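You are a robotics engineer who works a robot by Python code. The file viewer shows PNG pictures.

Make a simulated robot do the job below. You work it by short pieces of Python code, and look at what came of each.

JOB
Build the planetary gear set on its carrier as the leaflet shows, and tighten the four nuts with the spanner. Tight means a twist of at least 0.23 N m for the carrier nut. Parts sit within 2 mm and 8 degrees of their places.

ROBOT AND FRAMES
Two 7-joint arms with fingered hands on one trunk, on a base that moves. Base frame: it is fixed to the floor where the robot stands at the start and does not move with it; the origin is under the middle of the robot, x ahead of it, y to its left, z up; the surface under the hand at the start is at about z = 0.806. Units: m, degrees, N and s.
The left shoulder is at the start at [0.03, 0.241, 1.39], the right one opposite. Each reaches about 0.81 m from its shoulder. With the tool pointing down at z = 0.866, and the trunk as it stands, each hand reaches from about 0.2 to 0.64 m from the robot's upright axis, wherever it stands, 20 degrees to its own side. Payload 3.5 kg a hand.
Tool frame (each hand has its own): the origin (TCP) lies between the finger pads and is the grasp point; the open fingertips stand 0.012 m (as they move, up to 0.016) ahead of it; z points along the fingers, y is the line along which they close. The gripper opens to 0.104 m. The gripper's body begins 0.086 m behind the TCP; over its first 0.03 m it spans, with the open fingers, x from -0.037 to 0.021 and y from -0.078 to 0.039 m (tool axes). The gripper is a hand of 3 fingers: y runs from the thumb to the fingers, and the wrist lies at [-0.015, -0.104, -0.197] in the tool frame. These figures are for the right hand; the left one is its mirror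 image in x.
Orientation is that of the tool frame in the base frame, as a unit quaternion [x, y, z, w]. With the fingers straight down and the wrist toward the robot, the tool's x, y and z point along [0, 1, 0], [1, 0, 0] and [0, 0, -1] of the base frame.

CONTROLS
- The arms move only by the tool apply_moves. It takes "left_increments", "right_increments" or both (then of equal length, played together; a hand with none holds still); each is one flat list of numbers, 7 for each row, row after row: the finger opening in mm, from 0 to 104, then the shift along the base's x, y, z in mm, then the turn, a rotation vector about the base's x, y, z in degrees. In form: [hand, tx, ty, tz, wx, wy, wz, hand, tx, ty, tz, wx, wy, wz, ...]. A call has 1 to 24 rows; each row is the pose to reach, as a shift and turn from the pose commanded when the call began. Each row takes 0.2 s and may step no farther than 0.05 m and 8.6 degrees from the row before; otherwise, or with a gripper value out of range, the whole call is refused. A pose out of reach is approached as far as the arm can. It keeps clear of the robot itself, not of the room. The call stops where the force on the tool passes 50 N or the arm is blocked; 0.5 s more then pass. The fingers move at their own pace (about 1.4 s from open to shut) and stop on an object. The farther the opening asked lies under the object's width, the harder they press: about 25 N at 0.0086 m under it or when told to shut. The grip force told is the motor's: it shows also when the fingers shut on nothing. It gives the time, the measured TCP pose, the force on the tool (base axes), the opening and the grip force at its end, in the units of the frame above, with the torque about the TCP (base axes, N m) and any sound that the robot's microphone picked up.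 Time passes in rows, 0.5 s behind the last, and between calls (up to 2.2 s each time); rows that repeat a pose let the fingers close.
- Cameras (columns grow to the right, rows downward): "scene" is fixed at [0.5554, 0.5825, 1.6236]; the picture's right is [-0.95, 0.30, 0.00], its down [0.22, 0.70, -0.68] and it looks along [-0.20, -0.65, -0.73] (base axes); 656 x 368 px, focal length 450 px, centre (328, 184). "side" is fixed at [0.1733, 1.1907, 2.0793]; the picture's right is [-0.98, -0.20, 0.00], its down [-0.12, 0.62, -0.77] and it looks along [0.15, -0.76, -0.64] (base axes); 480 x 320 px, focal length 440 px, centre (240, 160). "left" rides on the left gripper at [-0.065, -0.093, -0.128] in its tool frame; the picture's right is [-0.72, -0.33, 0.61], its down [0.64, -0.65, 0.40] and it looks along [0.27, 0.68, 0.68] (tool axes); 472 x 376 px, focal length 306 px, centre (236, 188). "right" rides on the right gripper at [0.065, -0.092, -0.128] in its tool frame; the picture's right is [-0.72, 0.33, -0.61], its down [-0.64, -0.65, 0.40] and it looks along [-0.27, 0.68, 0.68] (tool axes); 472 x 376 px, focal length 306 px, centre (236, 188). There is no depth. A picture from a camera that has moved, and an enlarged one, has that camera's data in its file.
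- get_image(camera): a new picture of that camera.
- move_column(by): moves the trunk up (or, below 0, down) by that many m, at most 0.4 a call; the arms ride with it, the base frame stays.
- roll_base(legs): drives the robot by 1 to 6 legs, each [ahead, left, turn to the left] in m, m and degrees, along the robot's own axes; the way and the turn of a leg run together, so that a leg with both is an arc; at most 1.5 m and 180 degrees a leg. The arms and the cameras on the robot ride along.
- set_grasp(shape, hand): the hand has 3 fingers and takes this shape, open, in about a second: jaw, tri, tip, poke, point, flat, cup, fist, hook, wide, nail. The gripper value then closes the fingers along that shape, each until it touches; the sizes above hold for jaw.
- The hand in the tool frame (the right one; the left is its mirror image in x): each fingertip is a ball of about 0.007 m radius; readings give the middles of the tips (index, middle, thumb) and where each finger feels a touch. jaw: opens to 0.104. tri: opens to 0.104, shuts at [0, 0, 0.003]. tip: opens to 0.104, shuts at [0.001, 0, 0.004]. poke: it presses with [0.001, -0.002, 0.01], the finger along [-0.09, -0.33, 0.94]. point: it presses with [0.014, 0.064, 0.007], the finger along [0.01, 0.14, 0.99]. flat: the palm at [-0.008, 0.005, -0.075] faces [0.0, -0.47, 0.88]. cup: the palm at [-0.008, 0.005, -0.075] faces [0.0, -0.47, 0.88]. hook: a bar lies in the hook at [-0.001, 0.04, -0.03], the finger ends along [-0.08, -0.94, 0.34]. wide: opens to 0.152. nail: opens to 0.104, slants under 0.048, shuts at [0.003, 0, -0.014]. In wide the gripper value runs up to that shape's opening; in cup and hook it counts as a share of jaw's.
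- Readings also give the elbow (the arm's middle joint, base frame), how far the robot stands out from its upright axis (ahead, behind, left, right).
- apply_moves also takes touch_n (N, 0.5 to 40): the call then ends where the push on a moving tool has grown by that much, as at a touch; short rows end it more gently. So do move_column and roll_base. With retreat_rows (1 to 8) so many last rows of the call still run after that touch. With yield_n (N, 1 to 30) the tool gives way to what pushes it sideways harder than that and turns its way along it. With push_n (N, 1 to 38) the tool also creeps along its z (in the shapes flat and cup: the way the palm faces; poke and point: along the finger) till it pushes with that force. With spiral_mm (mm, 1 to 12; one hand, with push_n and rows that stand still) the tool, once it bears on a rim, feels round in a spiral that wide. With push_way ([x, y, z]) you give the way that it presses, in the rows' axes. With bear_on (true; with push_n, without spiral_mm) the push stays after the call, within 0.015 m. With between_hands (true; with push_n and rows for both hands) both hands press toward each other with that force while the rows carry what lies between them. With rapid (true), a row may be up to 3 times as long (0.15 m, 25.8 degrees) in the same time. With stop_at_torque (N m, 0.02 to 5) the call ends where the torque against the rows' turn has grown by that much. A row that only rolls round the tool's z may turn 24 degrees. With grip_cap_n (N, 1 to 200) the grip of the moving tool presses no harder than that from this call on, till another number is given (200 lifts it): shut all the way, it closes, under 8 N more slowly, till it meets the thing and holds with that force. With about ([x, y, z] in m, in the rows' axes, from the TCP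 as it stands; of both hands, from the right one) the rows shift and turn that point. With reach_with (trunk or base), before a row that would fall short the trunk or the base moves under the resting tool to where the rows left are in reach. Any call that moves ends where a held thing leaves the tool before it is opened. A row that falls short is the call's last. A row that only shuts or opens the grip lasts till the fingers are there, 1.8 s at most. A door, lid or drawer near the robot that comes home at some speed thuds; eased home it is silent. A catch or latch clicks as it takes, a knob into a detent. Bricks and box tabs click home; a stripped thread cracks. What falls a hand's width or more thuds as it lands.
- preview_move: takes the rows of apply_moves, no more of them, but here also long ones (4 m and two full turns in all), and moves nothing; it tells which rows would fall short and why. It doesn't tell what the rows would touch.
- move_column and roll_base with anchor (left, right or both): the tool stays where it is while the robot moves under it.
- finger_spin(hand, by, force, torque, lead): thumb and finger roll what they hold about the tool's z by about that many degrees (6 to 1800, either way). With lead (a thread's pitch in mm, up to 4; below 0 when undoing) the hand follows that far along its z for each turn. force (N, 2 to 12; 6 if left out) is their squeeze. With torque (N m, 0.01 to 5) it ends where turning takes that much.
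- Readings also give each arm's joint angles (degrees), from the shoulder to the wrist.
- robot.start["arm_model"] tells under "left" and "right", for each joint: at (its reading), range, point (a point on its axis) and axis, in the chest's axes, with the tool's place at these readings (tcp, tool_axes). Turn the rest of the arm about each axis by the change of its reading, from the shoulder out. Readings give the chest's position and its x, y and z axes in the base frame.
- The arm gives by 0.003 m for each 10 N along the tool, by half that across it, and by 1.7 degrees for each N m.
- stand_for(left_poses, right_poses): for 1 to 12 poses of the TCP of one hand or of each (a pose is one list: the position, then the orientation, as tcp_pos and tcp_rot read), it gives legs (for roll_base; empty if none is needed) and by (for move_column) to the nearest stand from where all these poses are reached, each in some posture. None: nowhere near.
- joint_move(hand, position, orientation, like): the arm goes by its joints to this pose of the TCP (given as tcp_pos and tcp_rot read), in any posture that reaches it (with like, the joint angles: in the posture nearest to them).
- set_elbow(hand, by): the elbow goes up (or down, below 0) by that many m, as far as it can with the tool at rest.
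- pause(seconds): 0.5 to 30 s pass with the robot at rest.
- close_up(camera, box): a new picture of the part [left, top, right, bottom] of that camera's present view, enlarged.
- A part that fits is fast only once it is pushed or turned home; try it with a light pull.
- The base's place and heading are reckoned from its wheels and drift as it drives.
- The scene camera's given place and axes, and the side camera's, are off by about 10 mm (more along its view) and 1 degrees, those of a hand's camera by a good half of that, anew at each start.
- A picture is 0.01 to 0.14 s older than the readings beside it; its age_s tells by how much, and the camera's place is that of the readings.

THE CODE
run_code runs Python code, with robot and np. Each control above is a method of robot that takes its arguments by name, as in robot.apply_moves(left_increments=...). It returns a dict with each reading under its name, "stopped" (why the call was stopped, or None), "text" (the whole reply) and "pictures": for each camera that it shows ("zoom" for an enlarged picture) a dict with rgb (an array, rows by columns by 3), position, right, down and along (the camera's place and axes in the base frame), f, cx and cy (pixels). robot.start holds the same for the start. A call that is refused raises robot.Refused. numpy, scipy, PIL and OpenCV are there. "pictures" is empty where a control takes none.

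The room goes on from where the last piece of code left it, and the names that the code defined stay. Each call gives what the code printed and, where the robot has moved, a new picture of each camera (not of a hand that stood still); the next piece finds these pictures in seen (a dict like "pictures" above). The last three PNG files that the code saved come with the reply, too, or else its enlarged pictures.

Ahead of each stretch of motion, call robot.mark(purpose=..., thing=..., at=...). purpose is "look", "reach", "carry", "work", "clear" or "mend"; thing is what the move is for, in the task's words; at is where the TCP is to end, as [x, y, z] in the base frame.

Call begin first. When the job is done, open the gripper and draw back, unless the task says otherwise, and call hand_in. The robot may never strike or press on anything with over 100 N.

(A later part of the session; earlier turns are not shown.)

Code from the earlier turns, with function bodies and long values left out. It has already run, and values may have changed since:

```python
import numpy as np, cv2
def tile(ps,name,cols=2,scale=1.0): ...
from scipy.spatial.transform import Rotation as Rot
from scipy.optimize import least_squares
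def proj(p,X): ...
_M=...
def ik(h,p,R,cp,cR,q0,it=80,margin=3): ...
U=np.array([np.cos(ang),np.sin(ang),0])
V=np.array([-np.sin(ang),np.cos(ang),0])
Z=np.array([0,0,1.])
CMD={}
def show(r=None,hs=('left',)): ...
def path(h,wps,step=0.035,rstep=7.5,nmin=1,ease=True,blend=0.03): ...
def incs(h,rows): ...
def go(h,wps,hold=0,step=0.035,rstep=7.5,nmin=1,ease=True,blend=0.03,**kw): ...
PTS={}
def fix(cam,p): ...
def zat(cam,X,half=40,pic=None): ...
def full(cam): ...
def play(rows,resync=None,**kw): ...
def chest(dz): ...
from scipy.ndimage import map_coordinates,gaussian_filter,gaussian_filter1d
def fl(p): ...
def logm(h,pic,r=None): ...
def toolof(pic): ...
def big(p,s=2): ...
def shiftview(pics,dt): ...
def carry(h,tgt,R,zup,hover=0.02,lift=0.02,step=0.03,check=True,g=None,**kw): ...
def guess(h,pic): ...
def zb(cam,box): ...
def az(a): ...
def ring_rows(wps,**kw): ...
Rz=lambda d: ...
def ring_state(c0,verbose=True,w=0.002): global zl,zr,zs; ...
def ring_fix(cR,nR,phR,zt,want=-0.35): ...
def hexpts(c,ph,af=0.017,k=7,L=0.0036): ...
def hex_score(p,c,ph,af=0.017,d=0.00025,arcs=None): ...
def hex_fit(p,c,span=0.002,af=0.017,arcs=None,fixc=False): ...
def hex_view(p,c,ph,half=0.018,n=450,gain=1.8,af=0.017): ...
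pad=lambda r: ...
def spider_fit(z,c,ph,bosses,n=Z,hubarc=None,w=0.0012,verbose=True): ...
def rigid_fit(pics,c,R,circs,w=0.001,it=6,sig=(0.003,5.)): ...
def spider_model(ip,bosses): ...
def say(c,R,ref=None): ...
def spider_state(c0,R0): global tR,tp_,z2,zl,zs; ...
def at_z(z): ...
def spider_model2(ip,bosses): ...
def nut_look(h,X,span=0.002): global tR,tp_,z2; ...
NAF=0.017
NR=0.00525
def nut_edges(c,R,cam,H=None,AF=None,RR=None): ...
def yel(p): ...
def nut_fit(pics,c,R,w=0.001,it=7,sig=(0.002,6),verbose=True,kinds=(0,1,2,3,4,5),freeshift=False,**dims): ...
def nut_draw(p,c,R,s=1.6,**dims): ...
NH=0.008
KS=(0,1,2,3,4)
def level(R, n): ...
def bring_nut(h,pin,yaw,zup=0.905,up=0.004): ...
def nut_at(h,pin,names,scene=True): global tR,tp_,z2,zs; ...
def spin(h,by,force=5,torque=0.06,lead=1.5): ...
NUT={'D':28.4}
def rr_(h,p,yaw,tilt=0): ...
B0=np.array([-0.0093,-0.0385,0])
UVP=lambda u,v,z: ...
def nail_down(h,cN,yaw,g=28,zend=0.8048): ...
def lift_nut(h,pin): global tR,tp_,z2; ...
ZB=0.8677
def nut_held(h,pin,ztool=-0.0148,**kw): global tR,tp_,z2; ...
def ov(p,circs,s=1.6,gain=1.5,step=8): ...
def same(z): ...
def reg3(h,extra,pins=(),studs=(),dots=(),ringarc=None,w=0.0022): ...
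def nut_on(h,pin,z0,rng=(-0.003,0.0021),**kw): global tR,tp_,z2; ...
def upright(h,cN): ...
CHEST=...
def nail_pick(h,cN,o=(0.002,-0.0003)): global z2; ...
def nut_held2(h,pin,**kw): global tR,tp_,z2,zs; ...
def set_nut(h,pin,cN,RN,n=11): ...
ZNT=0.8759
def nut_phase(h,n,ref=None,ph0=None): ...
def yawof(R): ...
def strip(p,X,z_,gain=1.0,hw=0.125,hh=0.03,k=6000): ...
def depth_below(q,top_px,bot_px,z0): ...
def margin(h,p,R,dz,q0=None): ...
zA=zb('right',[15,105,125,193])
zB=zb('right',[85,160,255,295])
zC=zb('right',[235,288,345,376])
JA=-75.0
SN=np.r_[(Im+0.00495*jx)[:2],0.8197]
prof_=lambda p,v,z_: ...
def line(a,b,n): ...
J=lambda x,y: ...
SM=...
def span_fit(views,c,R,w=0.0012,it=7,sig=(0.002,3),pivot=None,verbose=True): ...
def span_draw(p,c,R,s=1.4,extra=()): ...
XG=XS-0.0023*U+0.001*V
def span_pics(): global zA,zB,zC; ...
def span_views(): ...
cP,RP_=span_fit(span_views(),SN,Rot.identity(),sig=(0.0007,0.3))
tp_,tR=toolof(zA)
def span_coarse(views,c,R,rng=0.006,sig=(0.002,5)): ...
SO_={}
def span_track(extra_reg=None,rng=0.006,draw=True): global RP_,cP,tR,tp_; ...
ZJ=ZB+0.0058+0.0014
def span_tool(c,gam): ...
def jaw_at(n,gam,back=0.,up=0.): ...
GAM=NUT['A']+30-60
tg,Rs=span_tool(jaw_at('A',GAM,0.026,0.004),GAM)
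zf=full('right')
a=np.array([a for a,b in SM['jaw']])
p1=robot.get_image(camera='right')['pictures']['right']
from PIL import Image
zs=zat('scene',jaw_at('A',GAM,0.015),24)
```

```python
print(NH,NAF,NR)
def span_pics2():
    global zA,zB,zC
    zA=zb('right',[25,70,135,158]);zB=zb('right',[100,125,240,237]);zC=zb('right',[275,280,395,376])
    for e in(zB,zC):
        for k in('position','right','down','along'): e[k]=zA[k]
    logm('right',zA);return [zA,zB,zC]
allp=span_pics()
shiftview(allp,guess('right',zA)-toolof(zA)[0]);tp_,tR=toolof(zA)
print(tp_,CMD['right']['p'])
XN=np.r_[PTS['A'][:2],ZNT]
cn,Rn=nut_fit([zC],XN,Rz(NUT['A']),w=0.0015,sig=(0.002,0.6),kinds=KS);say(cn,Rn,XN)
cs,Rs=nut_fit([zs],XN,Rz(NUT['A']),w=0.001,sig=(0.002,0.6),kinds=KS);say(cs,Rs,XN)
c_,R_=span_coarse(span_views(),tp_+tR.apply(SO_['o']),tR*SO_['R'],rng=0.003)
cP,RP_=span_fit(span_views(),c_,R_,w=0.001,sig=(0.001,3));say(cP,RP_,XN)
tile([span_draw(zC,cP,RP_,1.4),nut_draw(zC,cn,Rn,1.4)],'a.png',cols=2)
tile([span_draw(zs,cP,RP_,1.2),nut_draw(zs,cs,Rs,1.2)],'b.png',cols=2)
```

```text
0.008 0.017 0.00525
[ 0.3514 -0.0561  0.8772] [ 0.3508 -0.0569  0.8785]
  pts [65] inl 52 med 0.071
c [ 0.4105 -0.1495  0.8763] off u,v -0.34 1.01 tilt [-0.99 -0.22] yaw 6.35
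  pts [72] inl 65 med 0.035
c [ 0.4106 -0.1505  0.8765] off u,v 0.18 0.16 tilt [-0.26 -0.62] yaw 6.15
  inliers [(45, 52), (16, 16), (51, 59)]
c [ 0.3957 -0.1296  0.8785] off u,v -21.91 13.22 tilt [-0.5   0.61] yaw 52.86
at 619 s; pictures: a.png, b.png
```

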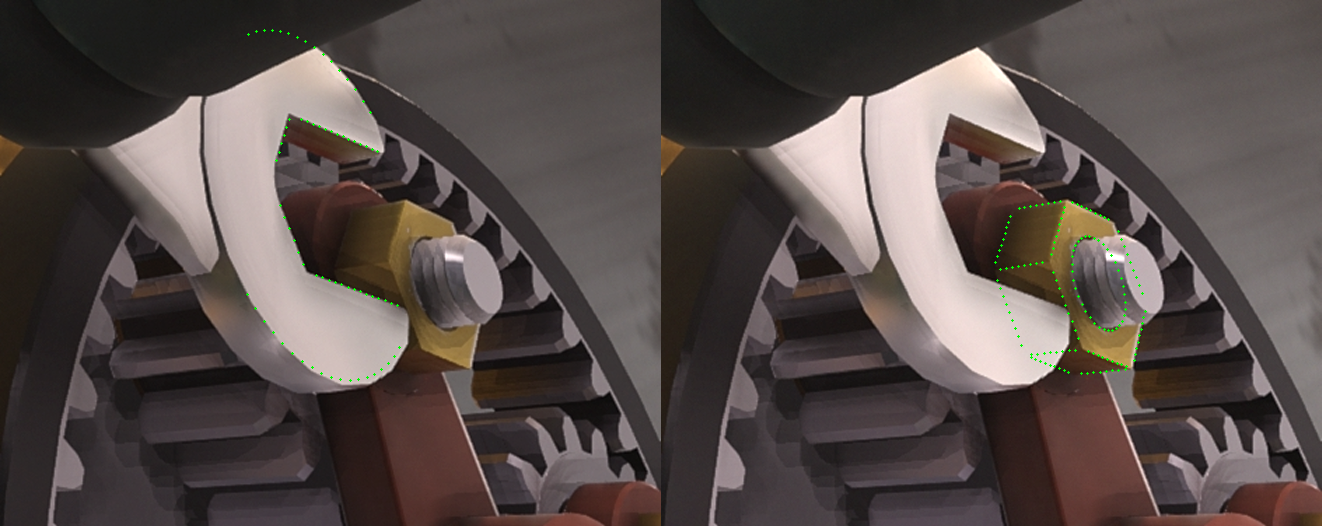

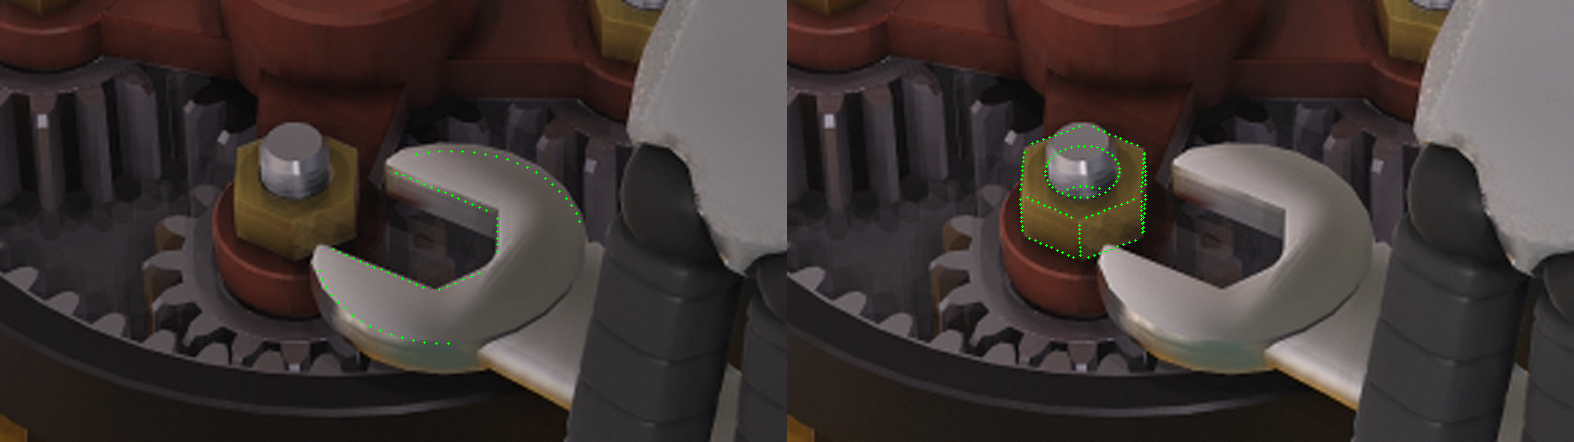

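```python
def eng(n,scene=True,fitnut=True,draw=True,rng=0.003,jawonly=False):
    global tp_,tR,cP,RP_,zs,allp
    allp=span_pics();XN=np.r_[PTS[n][:2],ZNT]
    shiftview(allp,guess('right',zA)-toolof(zA)[0])
    if fitnut:
        cn,Rn=nut_fit([zC],XN,Rz(NUT[n]),w=0.0015,sig=(0.002,0.8),kinds=KS)
        ray=cn-fix('right',zC)['position'];ray/=np.linalg.norm(ray);d=XN-cn;d-=ray*(d@ray);shiftview(allp,d);print('  view shift',(d*1e3).round(2),'nut phase',round(yawof(Rn),1))
    tp_,tR=toolof(zA)
    c_,R_=span_coarse(span_views(),tp_+tR.apply(SO_['o']),tR*SO_['R'],rng=rng)
    cP,RP_=span_fit(span_views(),c_,R_,w=0.001,sig=(0.001,3));rep(n,'hand ')
    if scene:
        zs=zat('scene',cP+0.008*az(yawof(RP_)+JA),24)
        cP,RP_=span_fit(span_views()+[(zs,['jaw'])],cP,RP_,w=0.001,sig=(0.001,3));rep(n,'both ')
    SO_.update(o=tR.inv().apply(cP-tp_),R=tR.inv()*RP_);print('  jaw in tool',(SO_['o']*1e3).round(2),'tcp-cmd',((tp_-CMD['right']['p'])*1e3).round(2))
    if draw: tile([span_draw(zC,cP,RP_,1.2)]+([span_draw(zs,cP,RP_,1.0)] if scene else []),'a.png',cols=2)
def rep(n,s=''):
    g=yawof(RP_)+JA;d=cP-np.r_[PTS[n][:2],ZJ];nz=RP_.apply(Z)
    print(s,'jaw az %.2f (want %.2f) along %.2f lat %.2f up %.2f | nose down %.2f roll %.2f'%(g,g+((NUT[n]+30-g+30)%60-30),d@az(g)*1e3,d@az(g+90)*1e3,d[2]*1e3,np.degrees(nz@az(g)),np.degrees(nz@az(g+90))))
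eng('A')
```

```text
pts [64] inl 49 med 0.072
  view shift [-0.52 -0.81 -0.08] nut phase 6.1
  inliers [(47, 52), (15, 16), (52, 59)]
hand  jaw az -22.12 (want -23.90) along -25.03 lat 3.07 up 3.52 | nose down -0.66 roll 0.38
  inliers [(48, 53), (14, 15), (45, 56), (37, 38)]
both  jaw az -21.98 (want -23.90) along -24.87 lat 3.21 up 3.35 | nose down -0.42 roll 0.58
  jaw in tool [-85.86   4.94  -0.03] tcp-cmd [ 0.18  0.03 -1.29]
at 619 s; pictures: a.png
```

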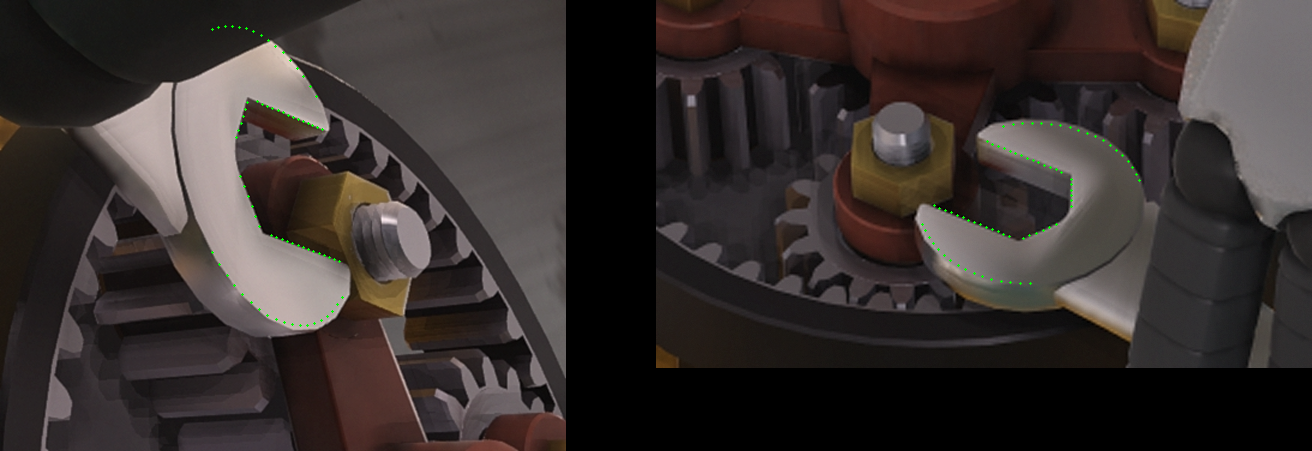

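```python
CMD['right'].update(p=tp_.copy(),R=tR)
p,R=span_tool(jaw_at('A',GAM,0.0185),GAM)
robot.mark(purpose='carry',thing='spanner onto carrier nut A',at=[float(x) for x in span_tool(jaw_at('A',GAM),GAM)[0]])
r=go('right',[(p,R,CMD['right']['g'])],nmin=3,hold=2)
show(r,('right',));eng('A')
```

```text
t 619.7 stopped: None
  right [ 0.3558 -0.0604  0.8736] tilt/yaw [-1.19 -3.06 49.92] cmd-meas mm [ 0.2 -1.4  1. ] F [-0.3, 0.4, -1.6] T [-0.03, 0.01, 0.0] open 0.0144 grip 12.2
   tips [[0.0082, 0.0118, 0.0022], [-0.0092, 0.0121, 0.0029], [0.0001, -0.0124, 0.0022]] q [47.5, 2.3, -72.0, 115.5, 18.4, -87.0, 36.1]
   | left_mean force: [0.1, 0.09, 0.29]
   | right_mean force: [0.19, -0.03, -1.03]
   | right_touch: [[0.009, 0.0084, 0.0029], [-0.0092, 0.0091, 0.0032], [-0.0001, -0.0098, 0.0021]]
   | right joints allow a turn about the tool's z of: [50.0, -140.0]
  pts [64] inl 51 med 0.045
  view shift [-0.3  -0.4  -0.11] nut phase 6.4
  inliers [(42, 54), (15, 16), (47, 59)]
hand  jaw az -24.10 (want -23.90) along -19.41 lat -0.20 up 0.17 | nose down -0.78 roll -0.98
  inliers [(42, 55), (15, 15), (38, 56), (36, 39)]
both  jaw az -23.77 (want -23.90) along -18.99 lat 0.14 up -0.24 | nose down -0.26 roll -0.65
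  jaw in tool [-86.15   4.35  -0.1 ] tcp-cmd [-0.04  0.85  0.03]
at 620 s; pictures: scene, right, side, a.png
```

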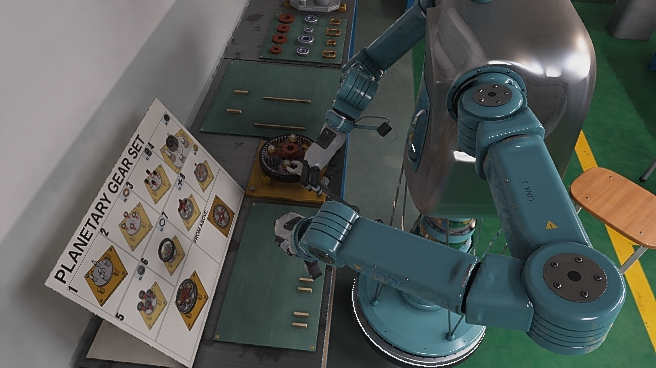

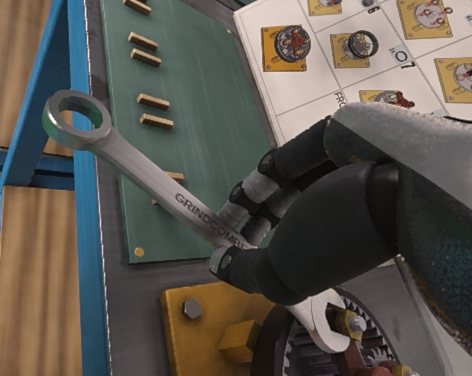

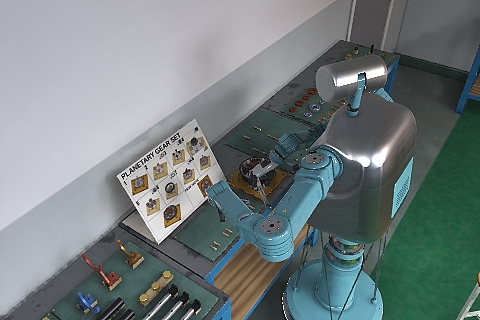

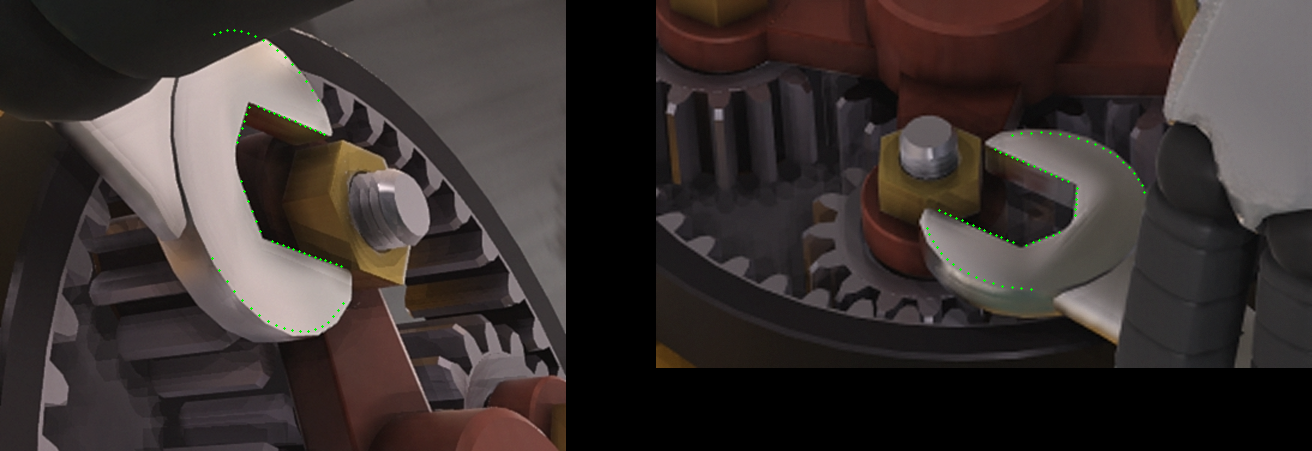

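```python
def slide_in(n,extra=0.0,touch=3.5):
    g=yawof(RP_)+JA;d=np.r_[PTS[n][:2],ZJ]-cP;d=d+extra*az(g)
    p=CMD['right']['p']+d
    robot.mark(purpose='carry',thing='spanner onto carrier nut '+n,at=[float(x) for x in p])
    r=go('right',[(p,CMD['right']['R'],CMD['right']['g'])],step=0.003,hold=2,touch_n=touch,ease=False)
    show(r,('right',));return r
r=slide_in('A');eng('A',fitnut=True)
```

```text
t 621.6 stopped: None
  right [ 0.3694 -0.0742  0.8744] tilt/yaw [-1.08 -3.04 50.17] cmd-meas mm [-0.7 -1.8  0.5] F [0.2, 2.7, -2.7] T [-0.02, 0.02, 0.0] open 0.0141 grip 12.3
   tips [[0.0082, 0.0118, 0.0022], [-0.0092, 0.0121, 0.0029], [0.0011, -0.0133, 0.0021]] q [48.3, 3.9, -70.1, 114.4, 20.6, -85.2, 34.1]
   | left_mean force: [-0.06, 0.09, 0.27]
   | right_mean force: [-0.86, 1.37, -0.92]
   | right_touch: [[0.0075, 0.0091, 0.0032], [-0.0093, 0.0081, 0.0025], [0.0016, -0.0093, 0.0024]]
   | right joints allow a turn about the tool's z of: [50.0, -140.0]
  pts [46] inl 44 med 0.03
  view shift [-0.56 -0.62 -0.31] nut phase 6.1
  inliers [(46, 55), (16, 16), (47, 58)]
hand  jaw az -23.99 (want -23.90) along -1.36 lat -0.06 up 0.54 | nose down -1.39 roll -1.48
  inliers [(48, 55), (16, 16), (46, 57), (30, 36)]
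both  jaw az -23.94 (want -23.90) along -1.29 lat -0.00 up 0.45 | nose down -1.28 roll -1.35
  jaw in tool [-85.04   4.01  -0.91] tcp-cmd [-0.23  0.9  -0.31]
at 622 s; pictures: scene, right, side, a.png
```

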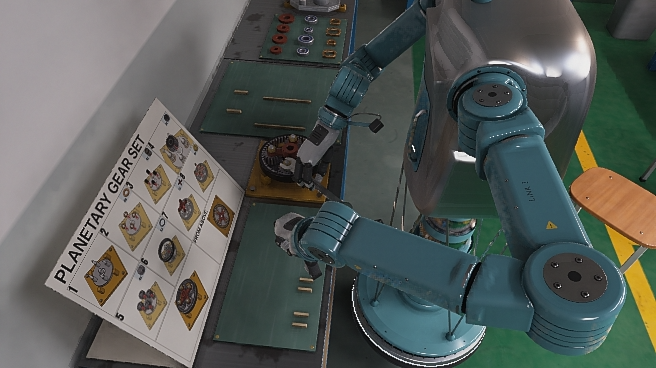

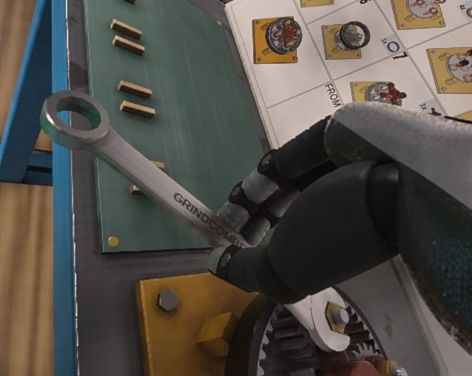

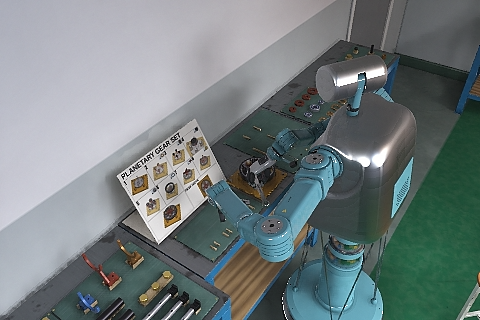

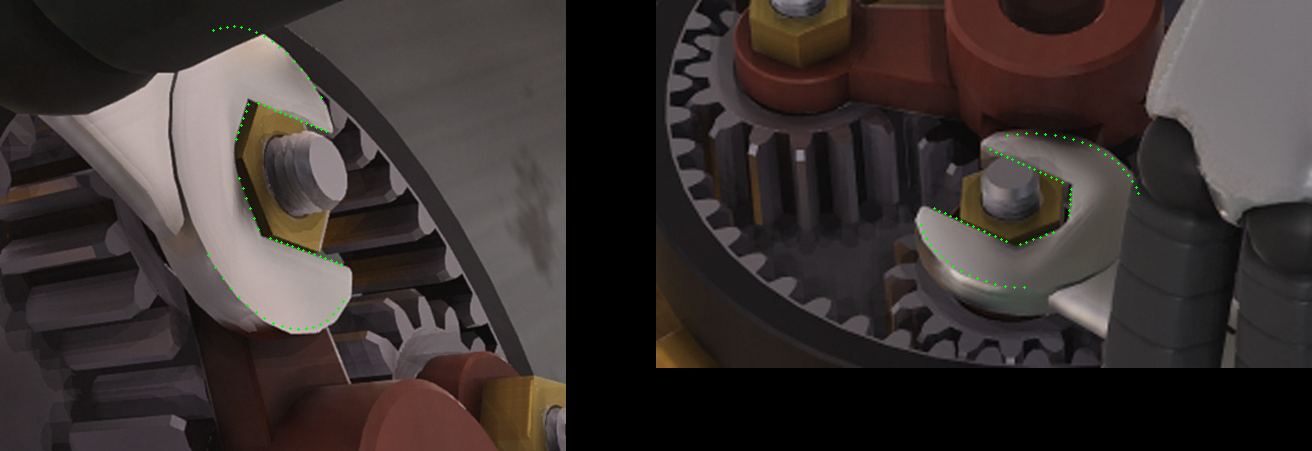

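```python
F0=np.array([0.0,0.0,-1.15])
def twist(n,r):
    F=np.array(r.get('right_mean force',r['right_wrist_force']))-F0;T=np.array(r['right_ft_torque']);p=np.array(r['right_tcp_pos'])
    rr=p-PTS[n];rr[2]=0;L=np.linalg.norm(rr);e=rr/L;t=np.cross(Z,e)
    M=T[2]+np.cross(rr,F)[2]
    print('twist about nut %.3f N m (Tz %.2f) | F tangential %.2f radial %.2f vertical %.2f | lever %.4f'%(M,T[2],F@t,F@e,F[2],L));return M
def turn(n,deg,rate=1.0,touch=3.,hold=3,shift=np.zeros(3),purpose='work',**kw):
    p0,R0,g=CMD['right']['p'].copy(),CMD['right']['R'],CMD['right']['g'];c=PTS[n].copy();c[2]=p0[2]
    N=max(1,int(np.ceil(abs(deg)/rate)));rows=[]
    for i in range(1,N+1):
        Q=Rz(deg*i/N);rows.append((c+Q.apply(p0-c+shift*min(1,i/min(N,3))),Q*R0,g))
    robot.mark(purpose=purpose,thing='carrier nut '+n+' with the spanner',at=[float(x) for x in rows[-1][0]])
    rows+=[rows[-1]]*hold
    if touch: kw['touch_n']=touch
    r=play({'right':rows},**kw);show(r,('right',));twist(n,r);return r
r=turn('A',-14,rate=1.0,touch=3.)
```

```text
t 625.5 stopped: None
  right [ 0.3886 -0.0676  0.8738] tilt/yaw [-1.25 -2.83 35.79] cmd-meas mm [-0.6 -0.5  1.1] F [-1.7, -0.4, -1.7] T [0.0, -0.02, -0.01] open 0.0121 grip 12.6
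   tips [[0.0093, 0.0108, 0.003], [-0.0079, 0.0123, 0.0037], [0.001, -0.0126, 0.0019]] q [50.5, -1.7, -73.3, 109.1, 12.8, -91.2, 48.2]
   | left_mean force: [0.38, -0.18, 0.16]
   | right_mean force: [-1.65, -0.07, -1.33]
   | right_touch: [[0.0075, 0.0079, 0.0027], [-0.0079, 0.0081, 0.0027], [0.001, -0.0096, 0.003]]
   | right joints allow a turn about the tool's z of: [40.0, -140.0]
twist about nut 0.128 N m (Tz -0.01) | F tangential 1.61 radial 0.35 vertical -0.18 | lever 0.0858
at 625 s; pictures: scene, right, side
```

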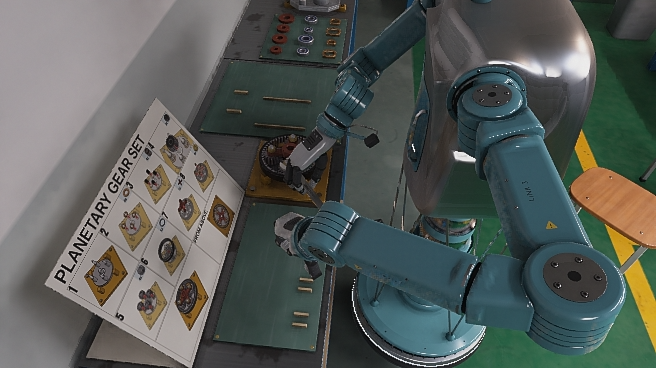

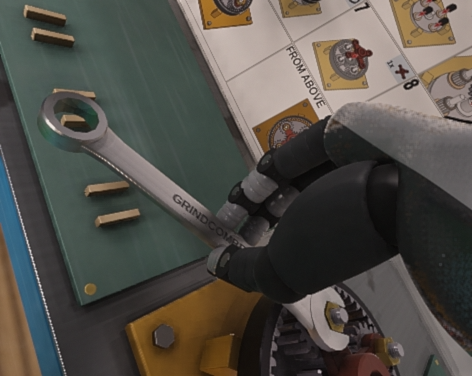

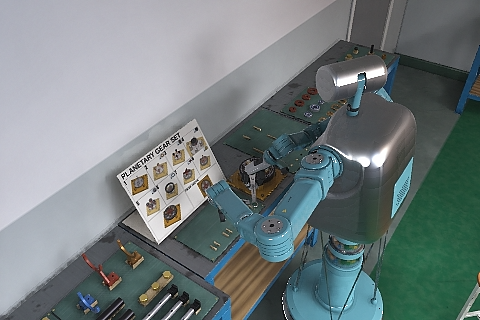

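```python
def nutph(n):
    X=np.r_[PTS[n][:2],ZNT];g=yawof(RP_)+JA
    c_,R_=nut_fit([zs],X,Rz(g+30+2),w=0.0006,sig=(0.0004,3),kinds=(0,1,4),verbose=False)
    print('nut phase (scene)',round(yawof(R_)%60,1),'jaw->',round((g+30)%60,1));return yawof(R_)%60
NUT0=dict(NUT)
eng('A',fitnut=False);nutph('A')
```

```text
inliers [(40, 54), (16, 16), (51, 57)]
hand  jaw az -37.46 (want -23.90) along -0.94 lat 0.95 up 0.35 | nose down -1.29 roll -1.30
  inliers [(38, 54), (16, 16), (49, 60), (17, 19)]
both  jaw az -37.80 (want -23.90) along -1.44 lat 0.69 up 0.81 | nose down -1.64 roll -1.06
  jaw in tool [-84.54   4.22  -0.87] tcp-cmd [ 0.67  0.92 -0.14]
nut phase (scene) 54.7 jaw-> 52.2
at 625 s; pictures: a.png
```

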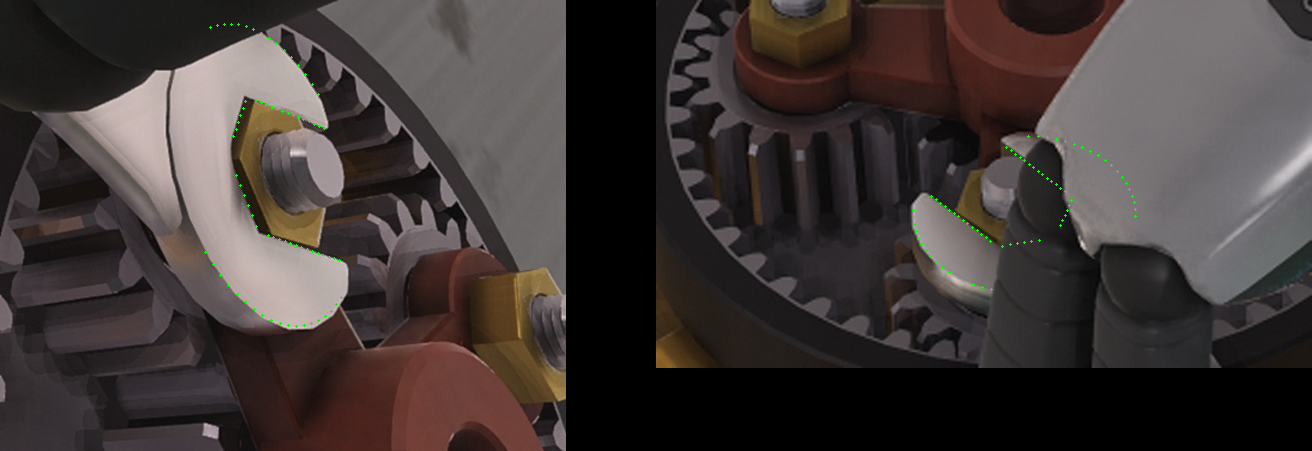

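```python
r=turn('A',-24,rate=1.2,touch=3.)
```

```text
t 630.2 stopped: None
  right [ 0.4245 -0.065   0.8737] tilt/yaw [-1.3  -2.73 11.75] cmd-meas mm [-1.  -1.1  1.2] F [-2.9, 0.5, -2.0] T [0.02, 0.02, 0.03] open 0.0128 grip 12.0
   tips [[0.0093, 0.0108, 0.003], [-0.0086, 0.0118, 0.0035], [0.0009, -0.013, 0.0027]] q [67.4, -9.3, -86.3, 95.6, 19.2, -97.8, 82.3]
   | left_mean force: [-0.14, 0.09, -0.48]
   | right_mean force: [-2.87, 0.45, -1.34]
   | right_touch: [[0.0079, 0.0066, 0.0031], [-0.0088, 0.008, 0.0026], [0.0005, -0.0101, 0.0025]]
   | right joints allow a turn about the tool's z of: [40.0, -140.0]
twist about nut 0.282 N m (Tz 0.03) | F tangential 2.90 radial -0.02 vertical -0.19 | lever 0.0868
at 630 s; pictures: scene, right, side
```

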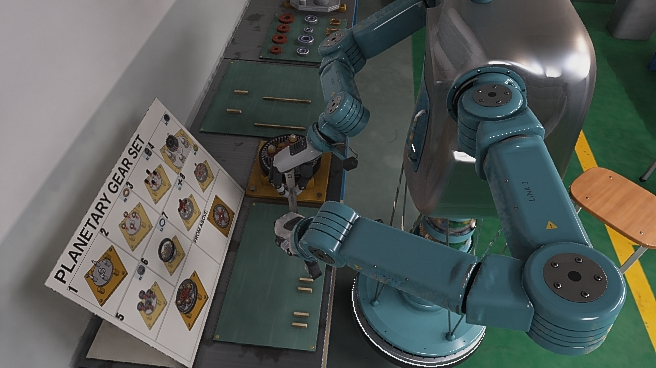

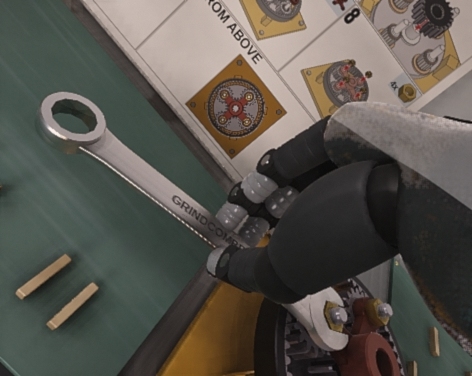

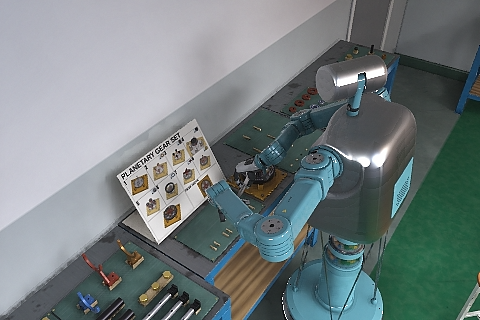

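```python
print([(j['range']) for j in robot.start['arm_model']['right']['joints']] if 'joints' in robot.start['arm_model']['right'] else robot.start['arm_model']['right'].keys())
r=turn('A',-12,rate=1.2,touch=2.5,hold=5)
eng('A',scene=False,fitnut=False)
```

```text
dict_keys(['at', 'range', 'point', 'axis', 'slides', 'tcp', 'tool_axes'])
t 633.4 stopped: None
  right [ 0.4409 -0.0688  0.8739] tilt/yaw [-1.2  -2.56 -0.09] cmd-meas mm [-0.1 -1.9  1. ] F [-4.1, 0.0, -1.0] T [-0.04, 0.04, 0.01] open 0.0126 grip 12.4
   tips [[0.0093, 0.0108, 0.003], [-0.0076, 0.0121, 0.0026], [0.0009, -0.013, 0.0027]] q [69.1, -14.1, -86.5, 87.0, 20.2, -101.7, 90.6]
   | left_mean force: [-0.15, 0.34, 0.07]
   | right_mean force: [-3.92, 0.37, -1.23]
   | right_touch: [[0.008, 0.0071, 0.0029], [-0.0081, 0.0076, 0.0031], [0.0009, -0.0092, 0.003]]
   | right joints allow a turn about the tool's z of: [20.0, -150.0]
twist about nut 0.342 N m (Tz 0.01) | F tangential 3.80 radial -1.02 vertical -0.08 | lever 0.0873
  inliers [(49, 56), (16, 16), (45, 50)]
hand  jaw az -72.29 (want -83.90) along -1.52 lat 1.51 up 0.83 | nose down -1.57 roll -1.25
  jaw in tool [-85.04   5.49  -0.28] tcp-cmd [0.72 1.4  0.14]
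at 633 s; pictures: scene, right, side, a.png
```

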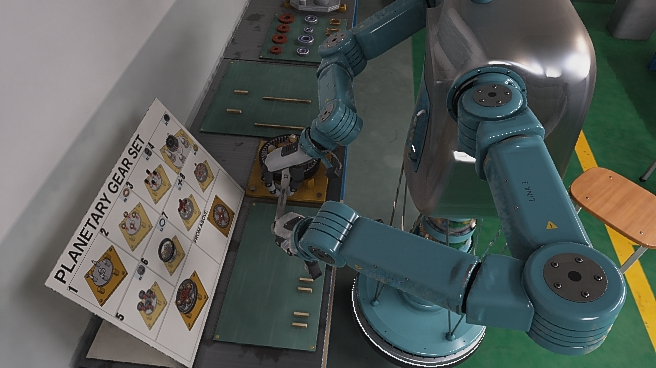

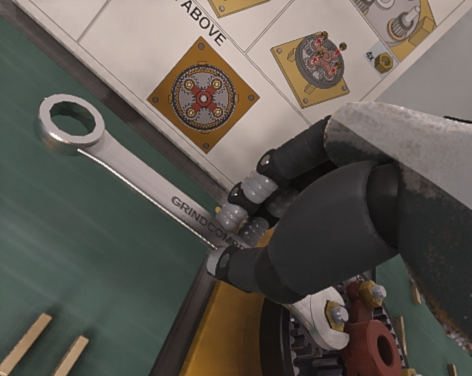

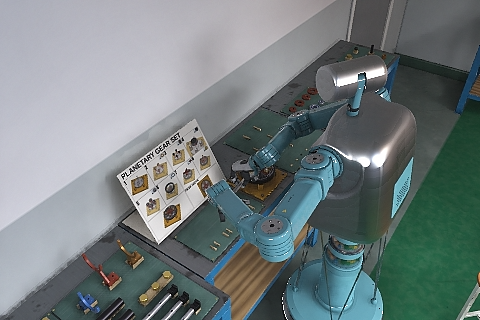

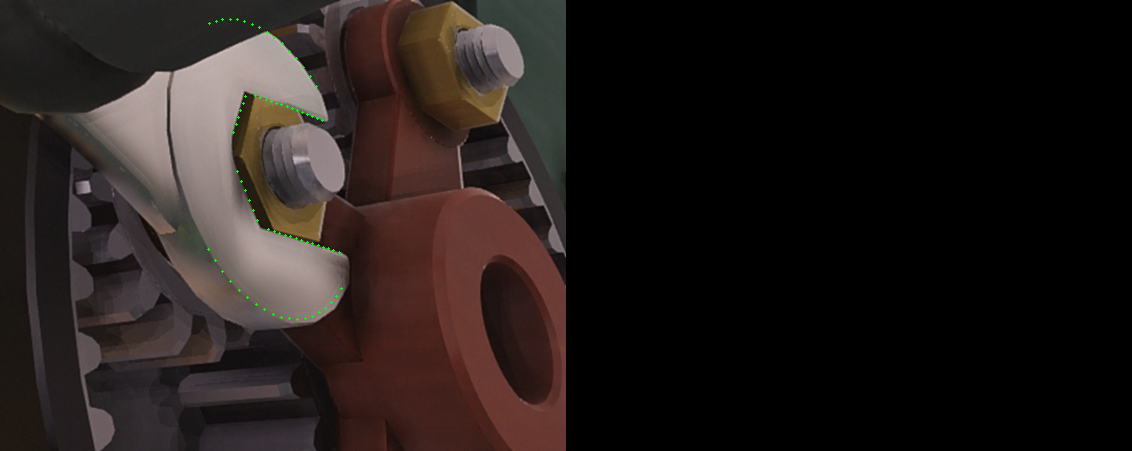

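```python
SO_A=dict(SO_)
def btool(n,beta,back=0.,up=0.,tilt=0.):
    gam=beta-165;c=np.r_[PTS[n][:2],ZJ+up]
    p,R=span_tool(c,gam);Q=Rot.from_rotvec(az(gam+90)*np.radians(tilt))
    return c+Q.apply(p-c-back*az(gam)),Q*R
rs=np.random.RandomState(0);lo,hi=_M['right']['rng'].T
import time;t0=time.time()
for beta in [323,300,275,263,240,83,60,45,23]:
    p,R=btool('B',beta);out=[]
    for dz in [0,0.1,0.2]:
        c_,cr=chest(dz-0.21) if False else (CHEST[0]+[0,0,dz],CHEST[1]);best=None
        for k in range(14):
            q,e,_=ik('right',p,R.as_matrix(),c_,cr,lo+(hi-lo)*rs.uniform(0.1,0.9,7),it=60,margin=1)
            m=np.min(np.minimum(q-lo,hi-q))
            if e<0.001 and(best is None or m>best[0]): best=(m,q)
        out.append(None if best is None else (round(best[0]),best[1].round().astype(int).tolist()))
    print(beta,out)
print(time.time()-t0)
```

```text
323 [None, None, None]
300 [None, None, None]
275 [(9, [92, -3, -105, 39, -59, 106, 40]), None, None]
263 [(18, [92, 6, -104, 53, -55, 97, 56]), (19, [79, -3, -101, 33, -66, 96, 44]), None]
240 [(34, [89, 19, -97, 75, -57, 81, 83]), (35, [76, 14, -94, 62, -67, 80, 75]), (23, [63, 0, -86, 31, -78, 82, 57])]
83 [(15, [78, -8, -90, 84, 32, -96, 99]), (14, [60, -9, -86, 72, 12, -87, 92]), (7, [50, -16, -85, 48, 1, -69, 92])]
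60 [(7, [81, -16, -91, 64, 38, -100, 112]), (3, [65, -20, -87, 49, 20, -90, 107]), None]
45 [(1, [82, -22, -90, 49, 41, -102, 117]), None, None]
23 [None, None, None]
16.663795471191406
at 633 s; pictures: none, as the robot has not moved
```

```python
def pose(p,R): return [float(x) for x in np.r_[p,R.as_quat()]]
for bs in ([323,300,275],[303,275],[263,241],[83,55],[223,175],[155,106]):
    n='B' if bs[0] not in(223,155) else {223:'D',155:'C'}[bs[0]]
    try:
        a=robot.stand_for(right_poses=[pose(*btool(n,b)) for b in bs]);print(n,bs,a['text'] if a else a)
    except Exception as e: print(bs,e)
t0=time.time()
for beta,tilt in [(323,0),(323,10),(323,18),(303,0),(303,10),(290,0)]:
    p,R=btool('B',beta,tilt=tilt);out=[]
    for dz in [-0.21,-0.3,-0.4]:
        c_,cr=chest(dz);best=None
        for s in ([92,-3,-105,39,121,-106,-140],[110,10,-120,50,130,-100,-160],[92,-3,-105,39,-59,106,40],[110,40,-90,50,-30,106,0]):
            q,e,_=ik('right',p,R.as_matrix(),c_,cr,s,it=70,margin=1)
            m=np.min(np.minimum(q-lo,hi-q))-e*1000
            if best is None or m>best[0]: best=(m,q,e)
        out.append((round(best[0]),best[1].round().astype(int).tolist()))
    print(beta,tilt,out)
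print(chest(-0.21),CHEST)
```

```text
B [323, 300, 275] legs: [[0.0, 0.0, 30.0]]
by: -0.1
B [303, 275] legs: [[0.0, 0.0, 15.0]]
by: -0.2
B [263, 241] legs: []
by: -0.2
B [83, 55] legs: [[0.0, 0.075, 0.0]]
by: -0.1
D [223, 175] legs: []
by: 0.0
C [155, 106] legs: []
by: 0.1
323 0 [(-89, [88, -22, -105, 4, -94, 113, -19]), (-44, [104, -21, -114, 21, -75, 114, -11]), (-124, [119, -22, -127, 15, -56, 114, -17])]
323 10 [(-43, [89, -22, -101, 16, -100, 113, -7]), (-10, [109, -21, -120, 32, -68, 114, -1]), (-22, [131, -21, -133, 40, -45, 114, -3])]
323 18 [(-20, [92, -22, -107, 25, -96, 111, 3]), (2, [113, -17, -116, 45, -73, 113, 12]), (-5, [134, -18, -125, 49, -53, 114, 8])]
303 0 [(-21, [89, -22, -105, 9, -80, 114, 1]), (-41, [106, -18, -124, 23, -52, 114, 7]), (-48, [128, -15, -135, 37, -30, 114, 10])]
303 10 [(-7, [90, -22, -105, 16, -85, 114, 10]), (-8, [111, -15, -121, 38, -56, 114, 20]), (-25, [132, -16, -133, 44, -35, 114, 18])]
290 0 [(-7, [89, -15, -102, 18, -74, 114, 17]), (-1, [107, -6, -113, 41, -51, 114, 29]), (-15, [127, -5, -123, 49, -32, 114, 30])]
(array([ 0.0384, -0.0584,  1.1815]), array([[ 0.9053,  0.4051,  0.1276],
       [-0.4012,  0.9143, -0.0566],
       [-0.1396,  0.    ,  0.9902]])) (array([ 0.0404, -0.0596,  1.1839]), array([[ 0.9039,  0.4064,  0.1335],
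       [-0.402 ,  0.9137, -0.0593],
       [-0.1461,  0.    ,  0.9893]]))
at 633 s; pictures: scene, side
```

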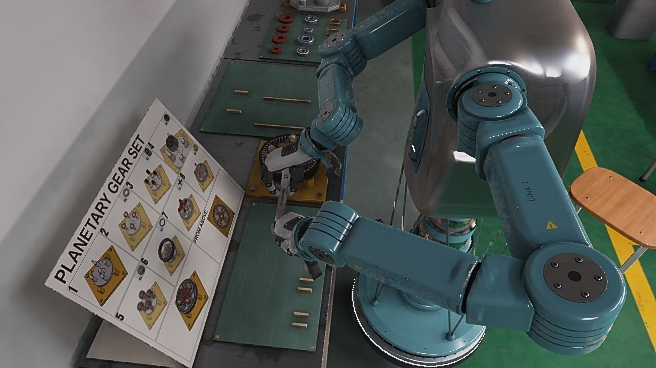

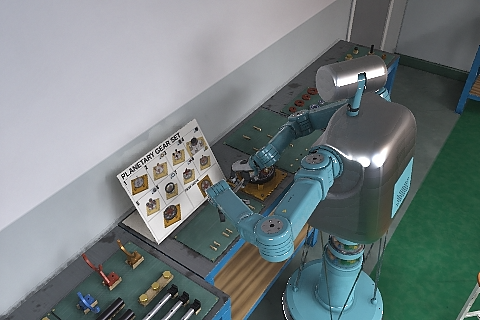

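```python
def chest2(dz,phi,sh=np.zeros(3)):
    c_,cr=chest(dz);b=np.r_[B0[:2],0];Q=Rz(phi);return b+Q.apply(c_-b)+sh,Q.as_matrix()@cr
def marg2(n,beta,dz,phi,sh=np.zeros(3),seeds=([92,-3,-105,39,121,-106,-140],[90,30,-100,70,120,-80,-100]),tilt=0):
    p,R=btool(n,beta,tilt=tilt);c_,cr=chest2(dz,phi,sh);best=None
    for s in seeds:
        q,e,P=ik('right',p,R.as_matrix(),c_,cr,s,it=70,margin=1);m=np.min(np.minimum(q-lo,hi-q))-e*1000
        if best is None or m>best[0]: best=(m,q,P)
    return best
t0=time.time()
for phi in (0,30,45,60):
  for dz in(-0.21,-0.3):
    print(phi,dz,[(n,b,round(m[0]),m[1].round().astype(int).tolist()) if (n,b)==('B',323) else (n,b,round(m[0])) for n,b in(('B',323),('B',275),('C',275),('C',226),('D',223),('D',175)) for m in[marg2(n,b,dz,phi)]])
print(time.time()-t0)
```

```text
0 -0.21 [('B', 323, -123, [90, -17, -101, 22, 88, -114, -171]), ('B', 275, 5), ('C', 275, 17), ('C', 226, 35), ('D', 223, 38), ('D', 175, 19)]
0 -0.3 [('B', 323, -138, [101, -22, -106, 13, 97, -114, -171]), ('B', 275, 3), ('C', 275, 14), ('C', 226, 27), ('D', 223, 32), ('D', 175, 10)]
30 -0.21 [('B', 323, 7, [95, 35, -107, 76, 105, -108, -159]), ('B', 275, 18), ('C', 275, 26), ('C', 226, 6), ('D', 223, 13), ('D', 175, -91)]
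30 -0.3 [('B', 323, 2, [111, 40, -110, 86, 114, -113, -154]), ('B', 275, 13), ('C', 275, 21), ('C', 226, -29), ('D', 223, 5), ('D', 175, -206)]
45 -0.21 [('B', 323, 8, [93, 63, -104, 95, 103, -107, -152]), ('B', 275, 23), ('C', 275, 17), ('C', 226, -40), ('D', 223, 5), ('D', 175, -209)]
45 -0.3 [('B', 323, -3, [115, 67, -112, 103, 112, -114, -148]), ('B', 275, 13), ('C', 275, 9), ('C', 226, -119), ('D', 223, -27), ('D', 175, -289)]
60 -0.21 [('B', 323, 10, [65, 89, -78, 107, 100, -105, -152]), ('B', 275, 30), ('C', 275, 10), ('C', 226, -79), ('D', 223, 4), ('D', 175, -214)]
60 -0.3 [('B', 323, 5, [34, 102, -36, 114, 112, -110, -152]), ('B', 275, 23), ('C', 275, 3), ('C', 226, -105), ('D', 223, -39), ('D', 175, -176)]
4.938088417053223
at 633 s; pictures: none, as the robot has not moved
```

```python
def rows_from(h,c0,wps,**kw):
    keep=CMD[h];CMD[h]=dict(p=c0[0],R=c0[1],g=c0[2])
    try: return path(h,wps,**kw)
    finally: CMD[h]=keep
def leave_rows(n,backturn=3.5):
    g=yawof(RP_)+JA+2.3;p0,R0,gg=CMD['right']['p'].copy(),CMD['right']['R'],CMD['right']['g'];c=PTS[n].copy();c[2]=p0[2];rows=[]
    for f in(0.5,1,1):
        Q=Rz(backturn*f);rows.append((c+Q.apply(p0-c),Q*R0,gg))
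    p1,R1,_=rows[-1]
    for b in(0.003,0.007,0.012,0.018): rows.append((p1-b*az(g),R1,gg))
    return rows,g
def pv(rows,h='right'):
    rr=rows if len(rows)<=24 else [rows[int(i)] for i in np.linspace(0,len(rows)-1,24)]
    t=robot.preview_move(**{h+'_increments':incs(h,rr)})['text'];return t
rows1,g=leave_rows('A')
bD=NUT['D']+30+165
pD,RD=btool('D',bD,back=0.022,up=0.002)
p1,R1,gg=rows1[-1]
def midpose(jaw,beta): 
    return span_tool(jaw,beta-165)
j0=np.r_[PTS['A'][:2],0.912]-0.022*az(g);j1=np.r_[PTS['D'][:2],0.908]-0.024*az(bD-165)
w=[(p1-0.005*az(g)+[0,0,0.022],None,None)]
for f in(0.15,0.35,0.55,0.75,0.92):
    pp,RR=midpose(j0+(j1-j0)*f+0.012*U*np.sin(np.pi*f),(g+165)+(bD-g-165)*f);w.append((pp,RR,None))
w+=[(pD+[0,0,0.02],RD,None),(pD,RD,None)]
rows2=rows_from('right',rows1[-1],w,step=0.03,blend=0.012)
print(len(rows1),len(rows2),bD,pv(rows1+rows2))
print(np.array([[(p-np.r_[B0[:2],0])@U,(p-np.r_[B0[:2],0])@V,p[2],(p+R.apply(SO_['o']))[2]] for p,R,_ in rows2]).round(3))
```

```text
7 20 223.5 every row is in reach
right fingertips at the last pose, as now bent (base frame): [[0.265, -0.267, 0.875], [0.281, -0.261, 0.875], [0.28, -0.288, 0.874]]
[[ 0.412  0.172  0.889  0.89 ]
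 [ 0.403  0.163  0.903  0.903]
 [ 0.395  0.152  0.909  0.908]
 [ 0.387  0.139  0.912  0.911]
 [ 0.379  0.125  0.912  0.911]
 [ 0.372  0.111  0.912  0.911]
 [ 0.365  0.096  0.912  0.911]
 [ 0.36   0.079  0.911  0.91 ]
 [ 0.355  0.062  0.911  0.91 ]
 [ 0.35   0.045  0.911  0.91 ]
 [ 0.347  0.027  0.911  0.91 ]
 [ 0.346  0.009  0.911  0.909]
 [ 0.344 -0.01   0.91   0.909]
 [ 0.344 -0.028  0.91   0.909]
 [ 0.345 -0.045  0.91   0.909]
 [ 0.347 -0.063  0.91   0.909]
 [ 0.35  -0.08   0.908  0.907]
 [ 0.355 -0.095  0.901  0.9  ]
 [ 0.357 -0.101  0.885  0.884]
 [ 0.357 -0.101  0.878  0.877]]
at 633 s; pictures: scene, side
```

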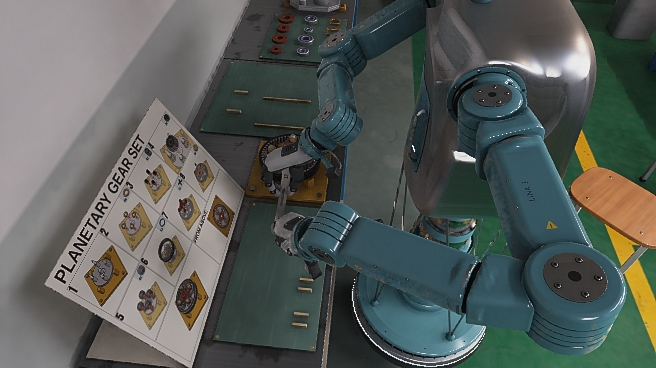

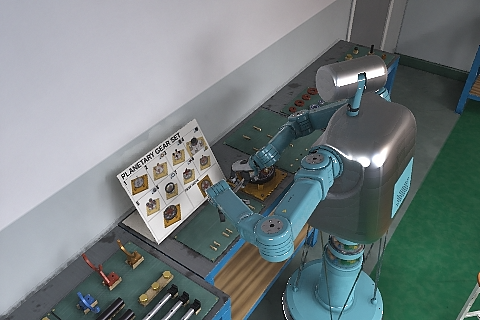

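```python
robot.mark(purpose='clear',thing='spanner off carrier nut A',at=[float(x) for x in rows1[-1][0]])
r=play({'right':rows1},touch_n=7);show(r,('right',))
if not r['stopped'] and np.linalg.norm(r['right_wrist_force'][:2])<2.5:
    robot.mark(purpose='carry',thing='spanner onto carrier nut D',at=[float(x) for x in btool('D',bD)[0]])
    r=play({'right':rows2+[rows2[-1]]*2});show(r,('right',))
    F0D=np.array(r['right_mean force'])
    eng('D')
```

```text
t 635.2 stopped: None
  right [ 0.4384 -0.0498  0.8742] tilt/yaw [-1.35 -2.84  3.32] cmd-meas mm [-1.3 -1.2  0.7] F [0.2, 0.6, -1.4] T [-0.02, 0.03, -0.02] open 0.0124 grip 11.8
   tips [[0.0089, 0.0119, 0.0023], [-0.0073, 0.0112, 0.0037], [0.0015, -0.0133, 0.0016]] q [69.5, -16.0, -88.0, 86.1, 20.7, -100.0, 89.9]
   | right_touch: [[0.0085, 0.0088, 0.0026], [-0.0076, 0.0082, 0.0029], [0.0016, -0.009, 0.0031]]
   | right joints allow a turn about the tool's z of: [20.0, -140.0]
t 640.2 stopped: stopped in row 22 (right hand): the held thing left the tool; the commanded pose is now the measured one
  right [ 0.2771 -0.2749  0.878 ] tilt/yaw [  0.3   -2.09 130.92] cmd-meas mm [0. 0. 0.] F [0.2, 0.1, -0.5] T [0.03, 0.04, -0.01] open 0.0 grip 4.0
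   tips [[0.0088, 0.0068, 0.0042], [-0.0088, 0.006, 0.0035], [0.0006, -0.0072, 0.0032]] q [79.9, 40.6, -86.8, 107.2, 110.7, -71.5, -71.5]
   | left_mean force: [0.09, 0.11, -0.5]
   | right_mean force: [0.32, 0.19, 0.15]
   | right joints allow a turn about the tool's z of: [140.0, -140.0]
   | stopped in row 22 (right hand): the held thing left the tool; the commanded pose is now the measured one
  pts [84] inl 73 med 0.046
  view shift [ 0.32 -0.75 -0.6 ] nut phase 28.2
  inliers [(15, 32), (1, 2), (17, 29)]
hand  jaw az 59.01 (want 58.50) along -22.51 lat 1.07 up -1.15 | nose down 1.20 roll -3.63
  inliers [(14, 32), (2, 2), (17, 35), (3, 5)]
both  jaw az 59.16 (want 58.50) along -22.26 lat 1.16 up -1.00 | nose down 1.37 roll -3.37
  jaw in tool [-83.98   5.92   2.39] tcp-cmd [-0.49 -0.23 -0.37]
at 640 s; pictures: scene, right, side, a.png
```

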